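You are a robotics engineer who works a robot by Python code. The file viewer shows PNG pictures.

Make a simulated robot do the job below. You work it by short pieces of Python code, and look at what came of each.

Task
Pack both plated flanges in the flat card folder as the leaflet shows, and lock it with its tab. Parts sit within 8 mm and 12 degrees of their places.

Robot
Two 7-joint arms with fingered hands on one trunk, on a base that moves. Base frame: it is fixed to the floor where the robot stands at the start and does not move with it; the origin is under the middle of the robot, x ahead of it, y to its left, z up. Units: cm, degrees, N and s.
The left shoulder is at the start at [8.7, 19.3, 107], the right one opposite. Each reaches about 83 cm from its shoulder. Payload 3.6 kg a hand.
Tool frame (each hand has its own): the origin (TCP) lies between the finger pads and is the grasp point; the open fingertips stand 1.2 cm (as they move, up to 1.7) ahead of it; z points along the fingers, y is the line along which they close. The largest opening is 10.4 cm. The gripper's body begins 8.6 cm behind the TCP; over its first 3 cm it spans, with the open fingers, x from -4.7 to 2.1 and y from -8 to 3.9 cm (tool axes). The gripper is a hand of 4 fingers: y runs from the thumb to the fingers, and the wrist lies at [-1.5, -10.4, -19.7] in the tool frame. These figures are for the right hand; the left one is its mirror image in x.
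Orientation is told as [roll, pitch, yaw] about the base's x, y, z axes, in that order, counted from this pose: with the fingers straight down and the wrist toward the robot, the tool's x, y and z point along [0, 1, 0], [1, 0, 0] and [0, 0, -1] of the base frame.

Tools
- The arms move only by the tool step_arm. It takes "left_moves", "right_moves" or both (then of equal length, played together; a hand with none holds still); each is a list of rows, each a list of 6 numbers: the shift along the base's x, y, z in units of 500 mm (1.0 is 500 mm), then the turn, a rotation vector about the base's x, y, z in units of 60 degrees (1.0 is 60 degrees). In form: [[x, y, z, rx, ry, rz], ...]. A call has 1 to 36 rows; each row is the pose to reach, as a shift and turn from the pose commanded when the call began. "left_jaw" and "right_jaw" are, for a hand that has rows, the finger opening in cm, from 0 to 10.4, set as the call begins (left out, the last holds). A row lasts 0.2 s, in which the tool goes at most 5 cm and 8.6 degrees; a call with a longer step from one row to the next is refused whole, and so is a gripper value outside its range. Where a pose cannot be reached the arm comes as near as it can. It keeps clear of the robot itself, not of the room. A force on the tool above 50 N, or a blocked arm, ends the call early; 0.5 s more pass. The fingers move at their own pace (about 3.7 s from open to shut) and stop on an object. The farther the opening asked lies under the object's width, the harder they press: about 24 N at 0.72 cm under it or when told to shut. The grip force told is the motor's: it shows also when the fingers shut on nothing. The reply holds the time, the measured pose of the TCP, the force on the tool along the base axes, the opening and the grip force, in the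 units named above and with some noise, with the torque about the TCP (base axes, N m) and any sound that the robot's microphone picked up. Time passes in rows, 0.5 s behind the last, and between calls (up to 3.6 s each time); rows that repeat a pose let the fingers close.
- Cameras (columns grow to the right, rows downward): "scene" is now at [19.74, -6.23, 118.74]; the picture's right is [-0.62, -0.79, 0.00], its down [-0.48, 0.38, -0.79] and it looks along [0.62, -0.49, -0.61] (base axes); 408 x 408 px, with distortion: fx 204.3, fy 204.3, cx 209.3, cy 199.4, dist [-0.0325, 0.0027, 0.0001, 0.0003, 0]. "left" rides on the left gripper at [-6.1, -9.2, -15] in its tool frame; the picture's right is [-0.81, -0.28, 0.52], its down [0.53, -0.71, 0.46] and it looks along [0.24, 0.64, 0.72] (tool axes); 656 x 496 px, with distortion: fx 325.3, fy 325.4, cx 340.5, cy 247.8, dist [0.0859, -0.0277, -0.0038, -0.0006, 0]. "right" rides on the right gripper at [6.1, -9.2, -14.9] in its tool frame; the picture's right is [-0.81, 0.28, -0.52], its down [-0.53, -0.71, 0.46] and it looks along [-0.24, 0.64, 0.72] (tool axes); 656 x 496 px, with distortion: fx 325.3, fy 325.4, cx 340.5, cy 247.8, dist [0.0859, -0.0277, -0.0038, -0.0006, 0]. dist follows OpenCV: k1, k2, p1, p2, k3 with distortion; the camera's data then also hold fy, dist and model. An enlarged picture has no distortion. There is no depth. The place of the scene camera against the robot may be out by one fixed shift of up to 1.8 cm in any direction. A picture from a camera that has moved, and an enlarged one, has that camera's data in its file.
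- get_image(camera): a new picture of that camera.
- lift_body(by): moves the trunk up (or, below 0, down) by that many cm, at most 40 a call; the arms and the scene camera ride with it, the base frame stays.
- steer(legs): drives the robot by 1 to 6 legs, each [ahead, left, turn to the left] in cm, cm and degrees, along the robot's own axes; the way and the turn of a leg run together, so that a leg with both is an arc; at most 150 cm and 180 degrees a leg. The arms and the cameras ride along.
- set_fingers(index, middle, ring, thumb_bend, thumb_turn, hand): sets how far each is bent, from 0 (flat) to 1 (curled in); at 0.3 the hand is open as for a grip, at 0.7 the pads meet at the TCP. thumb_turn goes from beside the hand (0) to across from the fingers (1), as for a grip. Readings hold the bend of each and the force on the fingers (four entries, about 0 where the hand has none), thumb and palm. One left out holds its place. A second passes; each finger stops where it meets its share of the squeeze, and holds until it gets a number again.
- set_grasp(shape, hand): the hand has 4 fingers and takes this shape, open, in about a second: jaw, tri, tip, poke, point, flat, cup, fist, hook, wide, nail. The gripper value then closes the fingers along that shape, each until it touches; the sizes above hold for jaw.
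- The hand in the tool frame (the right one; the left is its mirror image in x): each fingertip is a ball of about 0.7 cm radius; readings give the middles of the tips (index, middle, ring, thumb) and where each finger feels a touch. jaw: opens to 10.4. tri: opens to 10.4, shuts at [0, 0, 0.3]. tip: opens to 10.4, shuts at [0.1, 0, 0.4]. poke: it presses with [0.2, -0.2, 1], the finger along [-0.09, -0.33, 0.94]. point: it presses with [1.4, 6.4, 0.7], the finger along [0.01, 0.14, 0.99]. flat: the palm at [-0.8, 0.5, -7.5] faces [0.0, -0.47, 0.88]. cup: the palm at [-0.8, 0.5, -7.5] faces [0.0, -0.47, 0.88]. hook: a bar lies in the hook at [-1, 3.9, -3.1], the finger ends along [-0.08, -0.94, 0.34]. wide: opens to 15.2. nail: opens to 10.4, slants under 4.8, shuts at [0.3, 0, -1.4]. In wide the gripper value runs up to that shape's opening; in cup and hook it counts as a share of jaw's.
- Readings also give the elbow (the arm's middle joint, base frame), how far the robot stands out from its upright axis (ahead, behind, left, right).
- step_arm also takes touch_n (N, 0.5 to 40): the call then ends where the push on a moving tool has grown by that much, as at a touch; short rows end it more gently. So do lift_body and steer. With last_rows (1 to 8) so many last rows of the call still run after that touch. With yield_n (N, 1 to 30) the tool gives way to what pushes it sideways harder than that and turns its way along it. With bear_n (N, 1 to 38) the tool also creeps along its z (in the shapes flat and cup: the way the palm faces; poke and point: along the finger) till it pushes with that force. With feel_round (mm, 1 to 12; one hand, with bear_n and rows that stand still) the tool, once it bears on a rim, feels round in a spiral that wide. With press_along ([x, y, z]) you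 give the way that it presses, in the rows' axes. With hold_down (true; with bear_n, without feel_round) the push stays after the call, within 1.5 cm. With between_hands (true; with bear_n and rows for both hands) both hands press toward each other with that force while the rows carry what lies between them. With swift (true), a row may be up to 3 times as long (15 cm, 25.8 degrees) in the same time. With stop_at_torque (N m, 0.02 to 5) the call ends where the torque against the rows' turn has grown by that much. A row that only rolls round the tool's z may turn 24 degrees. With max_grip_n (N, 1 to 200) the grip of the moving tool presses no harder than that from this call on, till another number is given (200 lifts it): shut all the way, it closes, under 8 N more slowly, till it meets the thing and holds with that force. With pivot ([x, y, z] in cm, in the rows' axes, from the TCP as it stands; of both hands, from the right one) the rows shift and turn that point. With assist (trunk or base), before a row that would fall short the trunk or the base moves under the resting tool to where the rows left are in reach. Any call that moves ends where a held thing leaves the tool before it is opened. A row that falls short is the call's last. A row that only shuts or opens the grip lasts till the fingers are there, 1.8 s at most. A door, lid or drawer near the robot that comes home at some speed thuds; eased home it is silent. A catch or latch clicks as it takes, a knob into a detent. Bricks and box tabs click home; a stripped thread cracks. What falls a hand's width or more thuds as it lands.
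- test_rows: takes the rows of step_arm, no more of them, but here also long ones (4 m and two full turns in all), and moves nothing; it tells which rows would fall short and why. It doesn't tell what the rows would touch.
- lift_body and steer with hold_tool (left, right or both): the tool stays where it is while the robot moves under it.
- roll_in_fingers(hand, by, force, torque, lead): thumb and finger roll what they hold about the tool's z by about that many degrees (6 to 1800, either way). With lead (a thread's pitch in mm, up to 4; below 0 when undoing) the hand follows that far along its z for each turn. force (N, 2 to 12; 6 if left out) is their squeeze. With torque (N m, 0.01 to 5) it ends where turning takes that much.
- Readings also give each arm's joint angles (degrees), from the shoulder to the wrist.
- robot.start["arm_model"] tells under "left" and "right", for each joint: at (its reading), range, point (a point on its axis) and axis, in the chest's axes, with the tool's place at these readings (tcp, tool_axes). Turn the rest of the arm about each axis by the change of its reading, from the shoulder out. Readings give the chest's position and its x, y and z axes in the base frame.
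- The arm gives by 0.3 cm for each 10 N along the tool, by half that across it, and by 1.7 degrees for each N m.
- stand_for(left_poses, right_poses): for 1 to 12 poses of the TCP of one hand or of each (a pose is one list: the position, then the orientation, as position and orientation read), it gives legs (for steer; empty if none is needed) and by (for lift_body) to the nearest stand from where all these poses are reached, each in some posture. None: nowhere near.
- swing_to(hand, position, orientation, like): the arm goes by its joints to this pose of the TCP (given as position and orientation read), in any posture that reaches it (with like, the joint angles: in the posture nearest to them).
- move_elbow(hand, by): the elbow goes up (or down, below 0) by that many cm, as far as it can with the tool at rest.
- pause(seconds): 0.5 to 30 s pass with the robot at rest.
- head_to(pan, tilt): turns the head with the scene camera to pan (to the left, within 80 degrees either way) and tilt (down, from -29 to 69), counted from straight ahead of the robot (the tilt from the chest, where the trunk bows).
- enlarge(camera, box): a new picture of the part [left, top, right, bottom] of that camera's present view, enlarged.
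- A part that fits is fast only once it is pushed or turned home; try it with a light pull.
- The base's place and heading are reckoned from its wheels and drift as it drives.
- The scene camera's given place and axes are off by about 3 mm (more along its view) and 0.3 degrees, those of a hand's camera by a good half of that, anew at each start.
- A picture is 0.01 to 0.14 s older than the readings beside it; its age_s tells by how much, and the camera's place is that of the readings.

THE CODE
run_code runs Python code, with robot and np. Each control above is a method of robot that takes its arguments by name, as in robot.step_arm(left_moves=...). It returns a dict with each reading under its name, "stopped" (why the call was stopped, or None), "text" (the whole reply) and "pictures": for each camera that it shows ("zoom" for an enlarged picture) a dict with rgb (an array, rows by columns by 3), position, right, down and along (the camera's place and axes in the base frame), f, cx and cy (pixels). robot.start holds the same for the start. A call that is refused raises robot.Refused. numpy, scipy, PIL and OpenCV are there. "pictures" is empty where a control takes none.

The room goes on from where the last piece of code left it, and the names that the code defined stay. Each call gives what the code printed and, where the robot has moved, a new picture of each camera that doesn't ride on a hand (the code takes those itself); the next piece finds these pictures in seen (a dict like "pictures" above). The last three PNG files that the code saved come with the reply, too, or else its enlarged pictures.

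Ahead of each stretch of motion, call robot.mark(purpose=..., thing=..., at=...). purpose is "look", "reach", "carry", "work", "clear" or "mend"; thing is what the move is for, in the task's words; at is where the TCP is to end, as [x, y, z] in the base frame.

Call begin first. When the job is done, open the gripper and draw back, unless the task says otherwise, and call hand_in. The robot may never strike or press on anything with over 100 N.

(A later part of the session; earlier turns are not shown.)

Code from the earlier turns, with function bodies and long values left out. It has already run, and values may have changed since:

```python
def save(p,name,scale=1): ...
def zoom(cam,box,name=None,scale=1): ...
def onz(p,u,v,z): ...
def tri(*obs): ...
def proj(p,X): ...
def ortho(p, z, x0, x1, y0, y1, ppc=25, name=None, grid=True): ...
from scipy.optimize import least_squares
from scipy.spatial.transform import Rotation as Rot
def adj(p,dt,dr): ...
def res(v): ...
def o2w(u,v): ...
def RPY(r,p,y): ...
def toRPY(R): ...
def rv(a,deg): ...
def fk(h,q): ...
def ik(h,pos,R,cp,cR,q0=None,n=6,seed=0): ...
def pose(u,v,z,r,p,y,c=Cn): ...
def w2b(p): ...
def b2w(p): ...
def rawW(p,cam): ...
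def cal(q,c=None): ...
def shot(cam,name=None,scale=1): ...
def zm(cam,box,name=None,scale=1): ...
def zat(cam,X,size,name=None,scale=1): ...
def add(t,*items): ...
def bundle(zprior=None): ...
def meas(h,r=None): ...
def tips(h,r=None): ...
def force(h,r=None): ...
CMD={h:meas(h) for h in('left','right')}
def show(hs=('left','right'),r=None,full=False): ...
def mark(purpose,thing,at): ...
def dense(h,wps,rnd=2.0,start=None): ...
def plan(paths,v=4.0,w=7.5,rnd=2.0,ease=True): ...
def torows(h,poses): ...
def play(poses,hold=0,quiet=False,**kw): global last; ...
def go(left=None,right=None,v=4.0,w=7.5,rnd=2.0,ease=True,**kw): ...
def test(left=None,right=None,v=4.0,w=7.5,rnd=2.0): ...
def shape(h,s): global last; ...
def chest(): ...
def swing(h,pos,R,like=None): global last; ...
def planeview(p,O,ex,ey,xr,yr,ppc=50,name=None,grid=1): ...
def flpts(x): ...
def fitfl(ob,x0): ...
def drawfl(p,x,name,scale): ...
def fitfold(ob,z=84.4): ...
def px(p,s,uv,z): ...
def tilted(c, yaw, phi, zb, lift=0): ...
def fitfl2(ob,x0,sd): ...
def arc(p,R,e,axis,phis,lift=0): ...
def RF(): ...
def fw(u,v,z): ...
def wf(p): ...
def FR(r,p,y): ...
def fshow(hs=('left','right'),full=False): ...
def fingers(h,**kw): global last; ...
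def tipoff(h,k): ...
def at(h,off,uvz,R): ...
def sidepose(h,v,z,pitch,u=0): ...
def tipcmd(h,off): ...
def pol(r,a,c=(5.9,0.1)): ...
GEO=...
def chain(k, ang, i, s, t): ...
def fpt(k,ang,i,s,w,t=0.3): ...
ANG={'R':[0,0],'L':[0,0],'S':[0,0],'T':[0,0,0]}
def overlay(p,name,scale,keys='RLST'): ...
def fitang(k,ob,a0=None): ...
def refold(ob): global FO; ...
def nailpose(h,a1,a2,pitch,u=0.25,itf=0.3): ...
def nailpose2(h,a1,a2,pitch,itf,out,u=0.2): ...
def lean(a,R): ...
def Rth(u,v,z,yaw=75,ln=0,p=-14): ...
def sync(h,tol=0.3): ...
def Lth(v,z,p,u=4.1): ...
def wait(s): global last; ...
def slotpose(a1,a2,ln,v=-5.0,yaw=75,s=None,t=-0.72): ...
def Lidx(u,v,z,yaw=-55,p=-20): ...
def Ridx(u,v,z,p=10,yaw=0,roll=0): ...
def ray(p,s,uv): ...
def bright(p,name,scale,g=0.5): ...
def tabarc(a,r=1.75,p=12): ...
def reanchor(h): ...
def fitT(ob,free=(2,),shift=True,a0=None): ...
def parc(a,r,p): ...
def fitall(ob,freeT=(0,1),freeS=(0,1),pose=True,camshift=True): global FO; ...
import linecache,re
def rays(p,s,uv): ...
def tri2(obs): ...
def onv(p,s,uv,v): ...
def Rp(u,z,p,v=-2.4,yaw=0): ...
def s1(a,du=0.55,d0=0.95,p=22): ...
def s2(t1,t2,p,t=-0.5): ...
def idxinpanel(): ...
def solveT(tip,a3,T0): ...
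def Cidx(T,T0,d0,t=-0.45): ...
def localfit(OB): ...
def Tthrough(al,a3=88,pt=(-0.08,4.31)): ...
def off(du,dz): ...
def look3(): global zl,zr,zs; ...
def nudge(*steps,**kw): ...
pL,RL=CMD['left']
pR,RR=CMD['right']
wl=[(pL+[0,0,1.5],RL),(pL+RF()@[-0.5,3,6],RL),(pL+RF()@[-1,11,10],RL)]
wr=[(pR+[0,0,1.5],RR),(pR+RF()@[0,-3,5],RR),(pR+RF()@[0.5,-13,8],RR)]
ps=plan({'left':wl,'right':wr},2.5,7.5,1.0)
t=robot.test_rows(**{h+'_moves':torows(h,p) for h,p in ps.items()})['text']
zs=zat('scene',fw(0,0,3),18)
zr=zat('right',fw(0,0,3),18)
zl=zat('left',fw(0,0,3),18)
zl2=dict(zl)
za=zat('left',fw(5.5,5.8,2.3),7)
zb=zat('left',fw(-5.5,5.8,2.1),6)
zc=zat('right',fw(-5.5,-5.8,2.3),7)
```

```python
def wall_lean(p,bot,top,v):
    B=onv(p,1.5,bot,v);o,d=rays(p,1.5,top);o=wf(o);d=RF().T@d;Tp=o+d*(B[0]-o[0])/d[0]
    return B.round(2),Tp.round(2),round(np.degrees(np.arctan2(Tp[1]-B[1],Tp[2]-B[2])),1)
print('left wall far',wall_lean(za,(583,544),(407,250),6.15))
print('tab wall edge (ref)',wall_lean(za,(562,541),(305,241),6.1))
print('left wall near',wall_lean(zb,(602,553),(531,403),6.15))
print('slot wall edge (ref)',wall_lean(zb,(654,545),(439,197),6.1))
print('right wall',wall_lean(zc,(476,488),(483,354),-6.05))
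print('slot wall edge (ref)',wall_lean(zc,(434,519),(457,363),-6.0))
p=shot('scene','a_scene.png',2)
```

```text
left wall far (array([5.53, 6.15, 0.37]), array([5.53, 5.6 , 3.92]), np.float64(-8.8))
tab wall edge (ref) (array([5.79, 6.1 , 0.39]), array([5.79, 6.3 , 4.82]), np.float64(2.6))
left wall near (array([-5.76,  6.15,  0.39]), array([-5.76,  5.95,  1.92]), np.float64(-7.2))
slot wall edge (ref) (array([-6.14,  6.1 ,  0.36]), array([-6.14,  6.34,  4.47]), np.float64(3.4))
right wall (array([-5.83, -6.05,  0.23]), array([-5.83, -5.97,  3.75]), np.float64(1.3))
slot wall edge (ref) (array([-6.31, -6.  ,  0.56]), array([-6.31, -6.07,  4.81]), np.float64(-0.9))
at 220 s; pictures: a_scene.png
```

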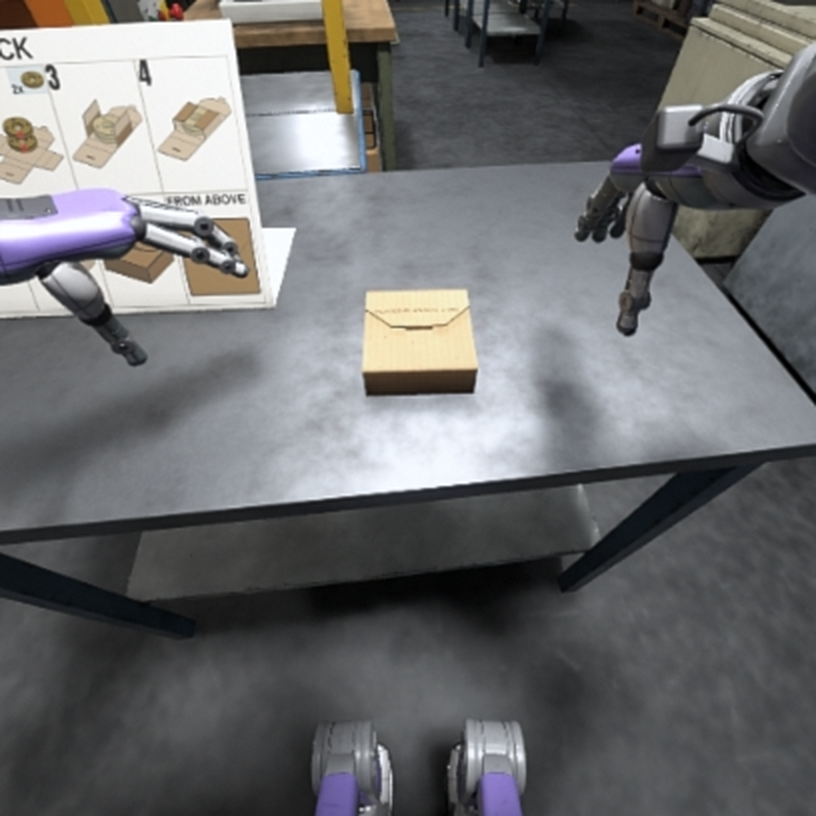

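```python
obs=[(0,'T',(0,10.35,6,0),(303,240)),(0,'T',(0,5.9,6,0),(562,541)),(0,'T',(1,13.4,6,0),(560,183)),(0,'S',(1,18.95,6,0),(580,209)),
(1,'S',(0,10,6,0),(439,196)),(1,'S',(0,5.9,6,0),(654,548)),(1,'S',(1,10,6,0),(420,189)),
(0,'L',(0,5.9,1,0),(583,544)),(0,'L',(0,9.6,1,0),(407,250)),(1,'L',(0,5.9,-1,0),(602,553)),
(2,'T',(0,10.35,6,0),(172,545)),(2,'T',(1,10.35,-6,0),(331,240)),(2,'S',(0,10,-6,0),(782,105)),(2,'S',(0,5.9,-6,0),(850,241)),(2,'S',(0,10,6,0),(680,468)),(2,'S',(0,5.9,6,0),(765,612)),(2,'T',(0,5.9,6,0),(274,664)),(2,'T',(1,16.3,3,0),(425,407)),(2,'T',(1,16.3,-3,0),(495,245))]
PP=[za,zb,zl]
def f(x):
    A={'T':[x[0],x[1],90],'S':[x[2],x[3]],'L':[x[4],90]};r=[]
    Rr=Rot.from_rotvec(np.radians(x[7:10])).as_matrix();c=fw(0,0,2)
    for i,k,m,uv in obs:
        m=list(m)
        if k=='L': m[2]*=x[5]
        else: m[2]*=x[6]/6 if abs(m[2])==6 else 1
        X=Rr@(fpt(k,A[k],*m)-c)+c+x[10:13]+x[13+3*i:16+3*i]
        r.append((proj(PP[i],X)[0]+.5)*1.5-.5-uv)
    return np.concatenate(r+[x[13:]*30,x[7:10]*3,x[10:13]*5])
s=least_squares(f,np.r_[90,90,90,90,99,5.65,6,np.zeros(15)])
C=np.linalg.inv(s.jac.T@s.jac)*4
print('T,S,L,w,hw',s.x[:7].round(2),'sd',np.sqrt(np.diag(C))[:5].round(1),'rms',np.sqrt(np.mean(s.fun**2)).round(1),s.x[7:13].round(2))
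```

```text
T,S,L,w,hw [87.02 93.12 90.74 89.36 98.59  5.7   5.99] sd [0.3 0.5 0.3 0.3 0.6] rms 2.0 [-0.61 -0.2  -0.15  0.28 -0.41 -0.31]
at 220 s; pictures: none, as the robot has not moved
```

Request:
hand_in()

```text
Handed in.
```

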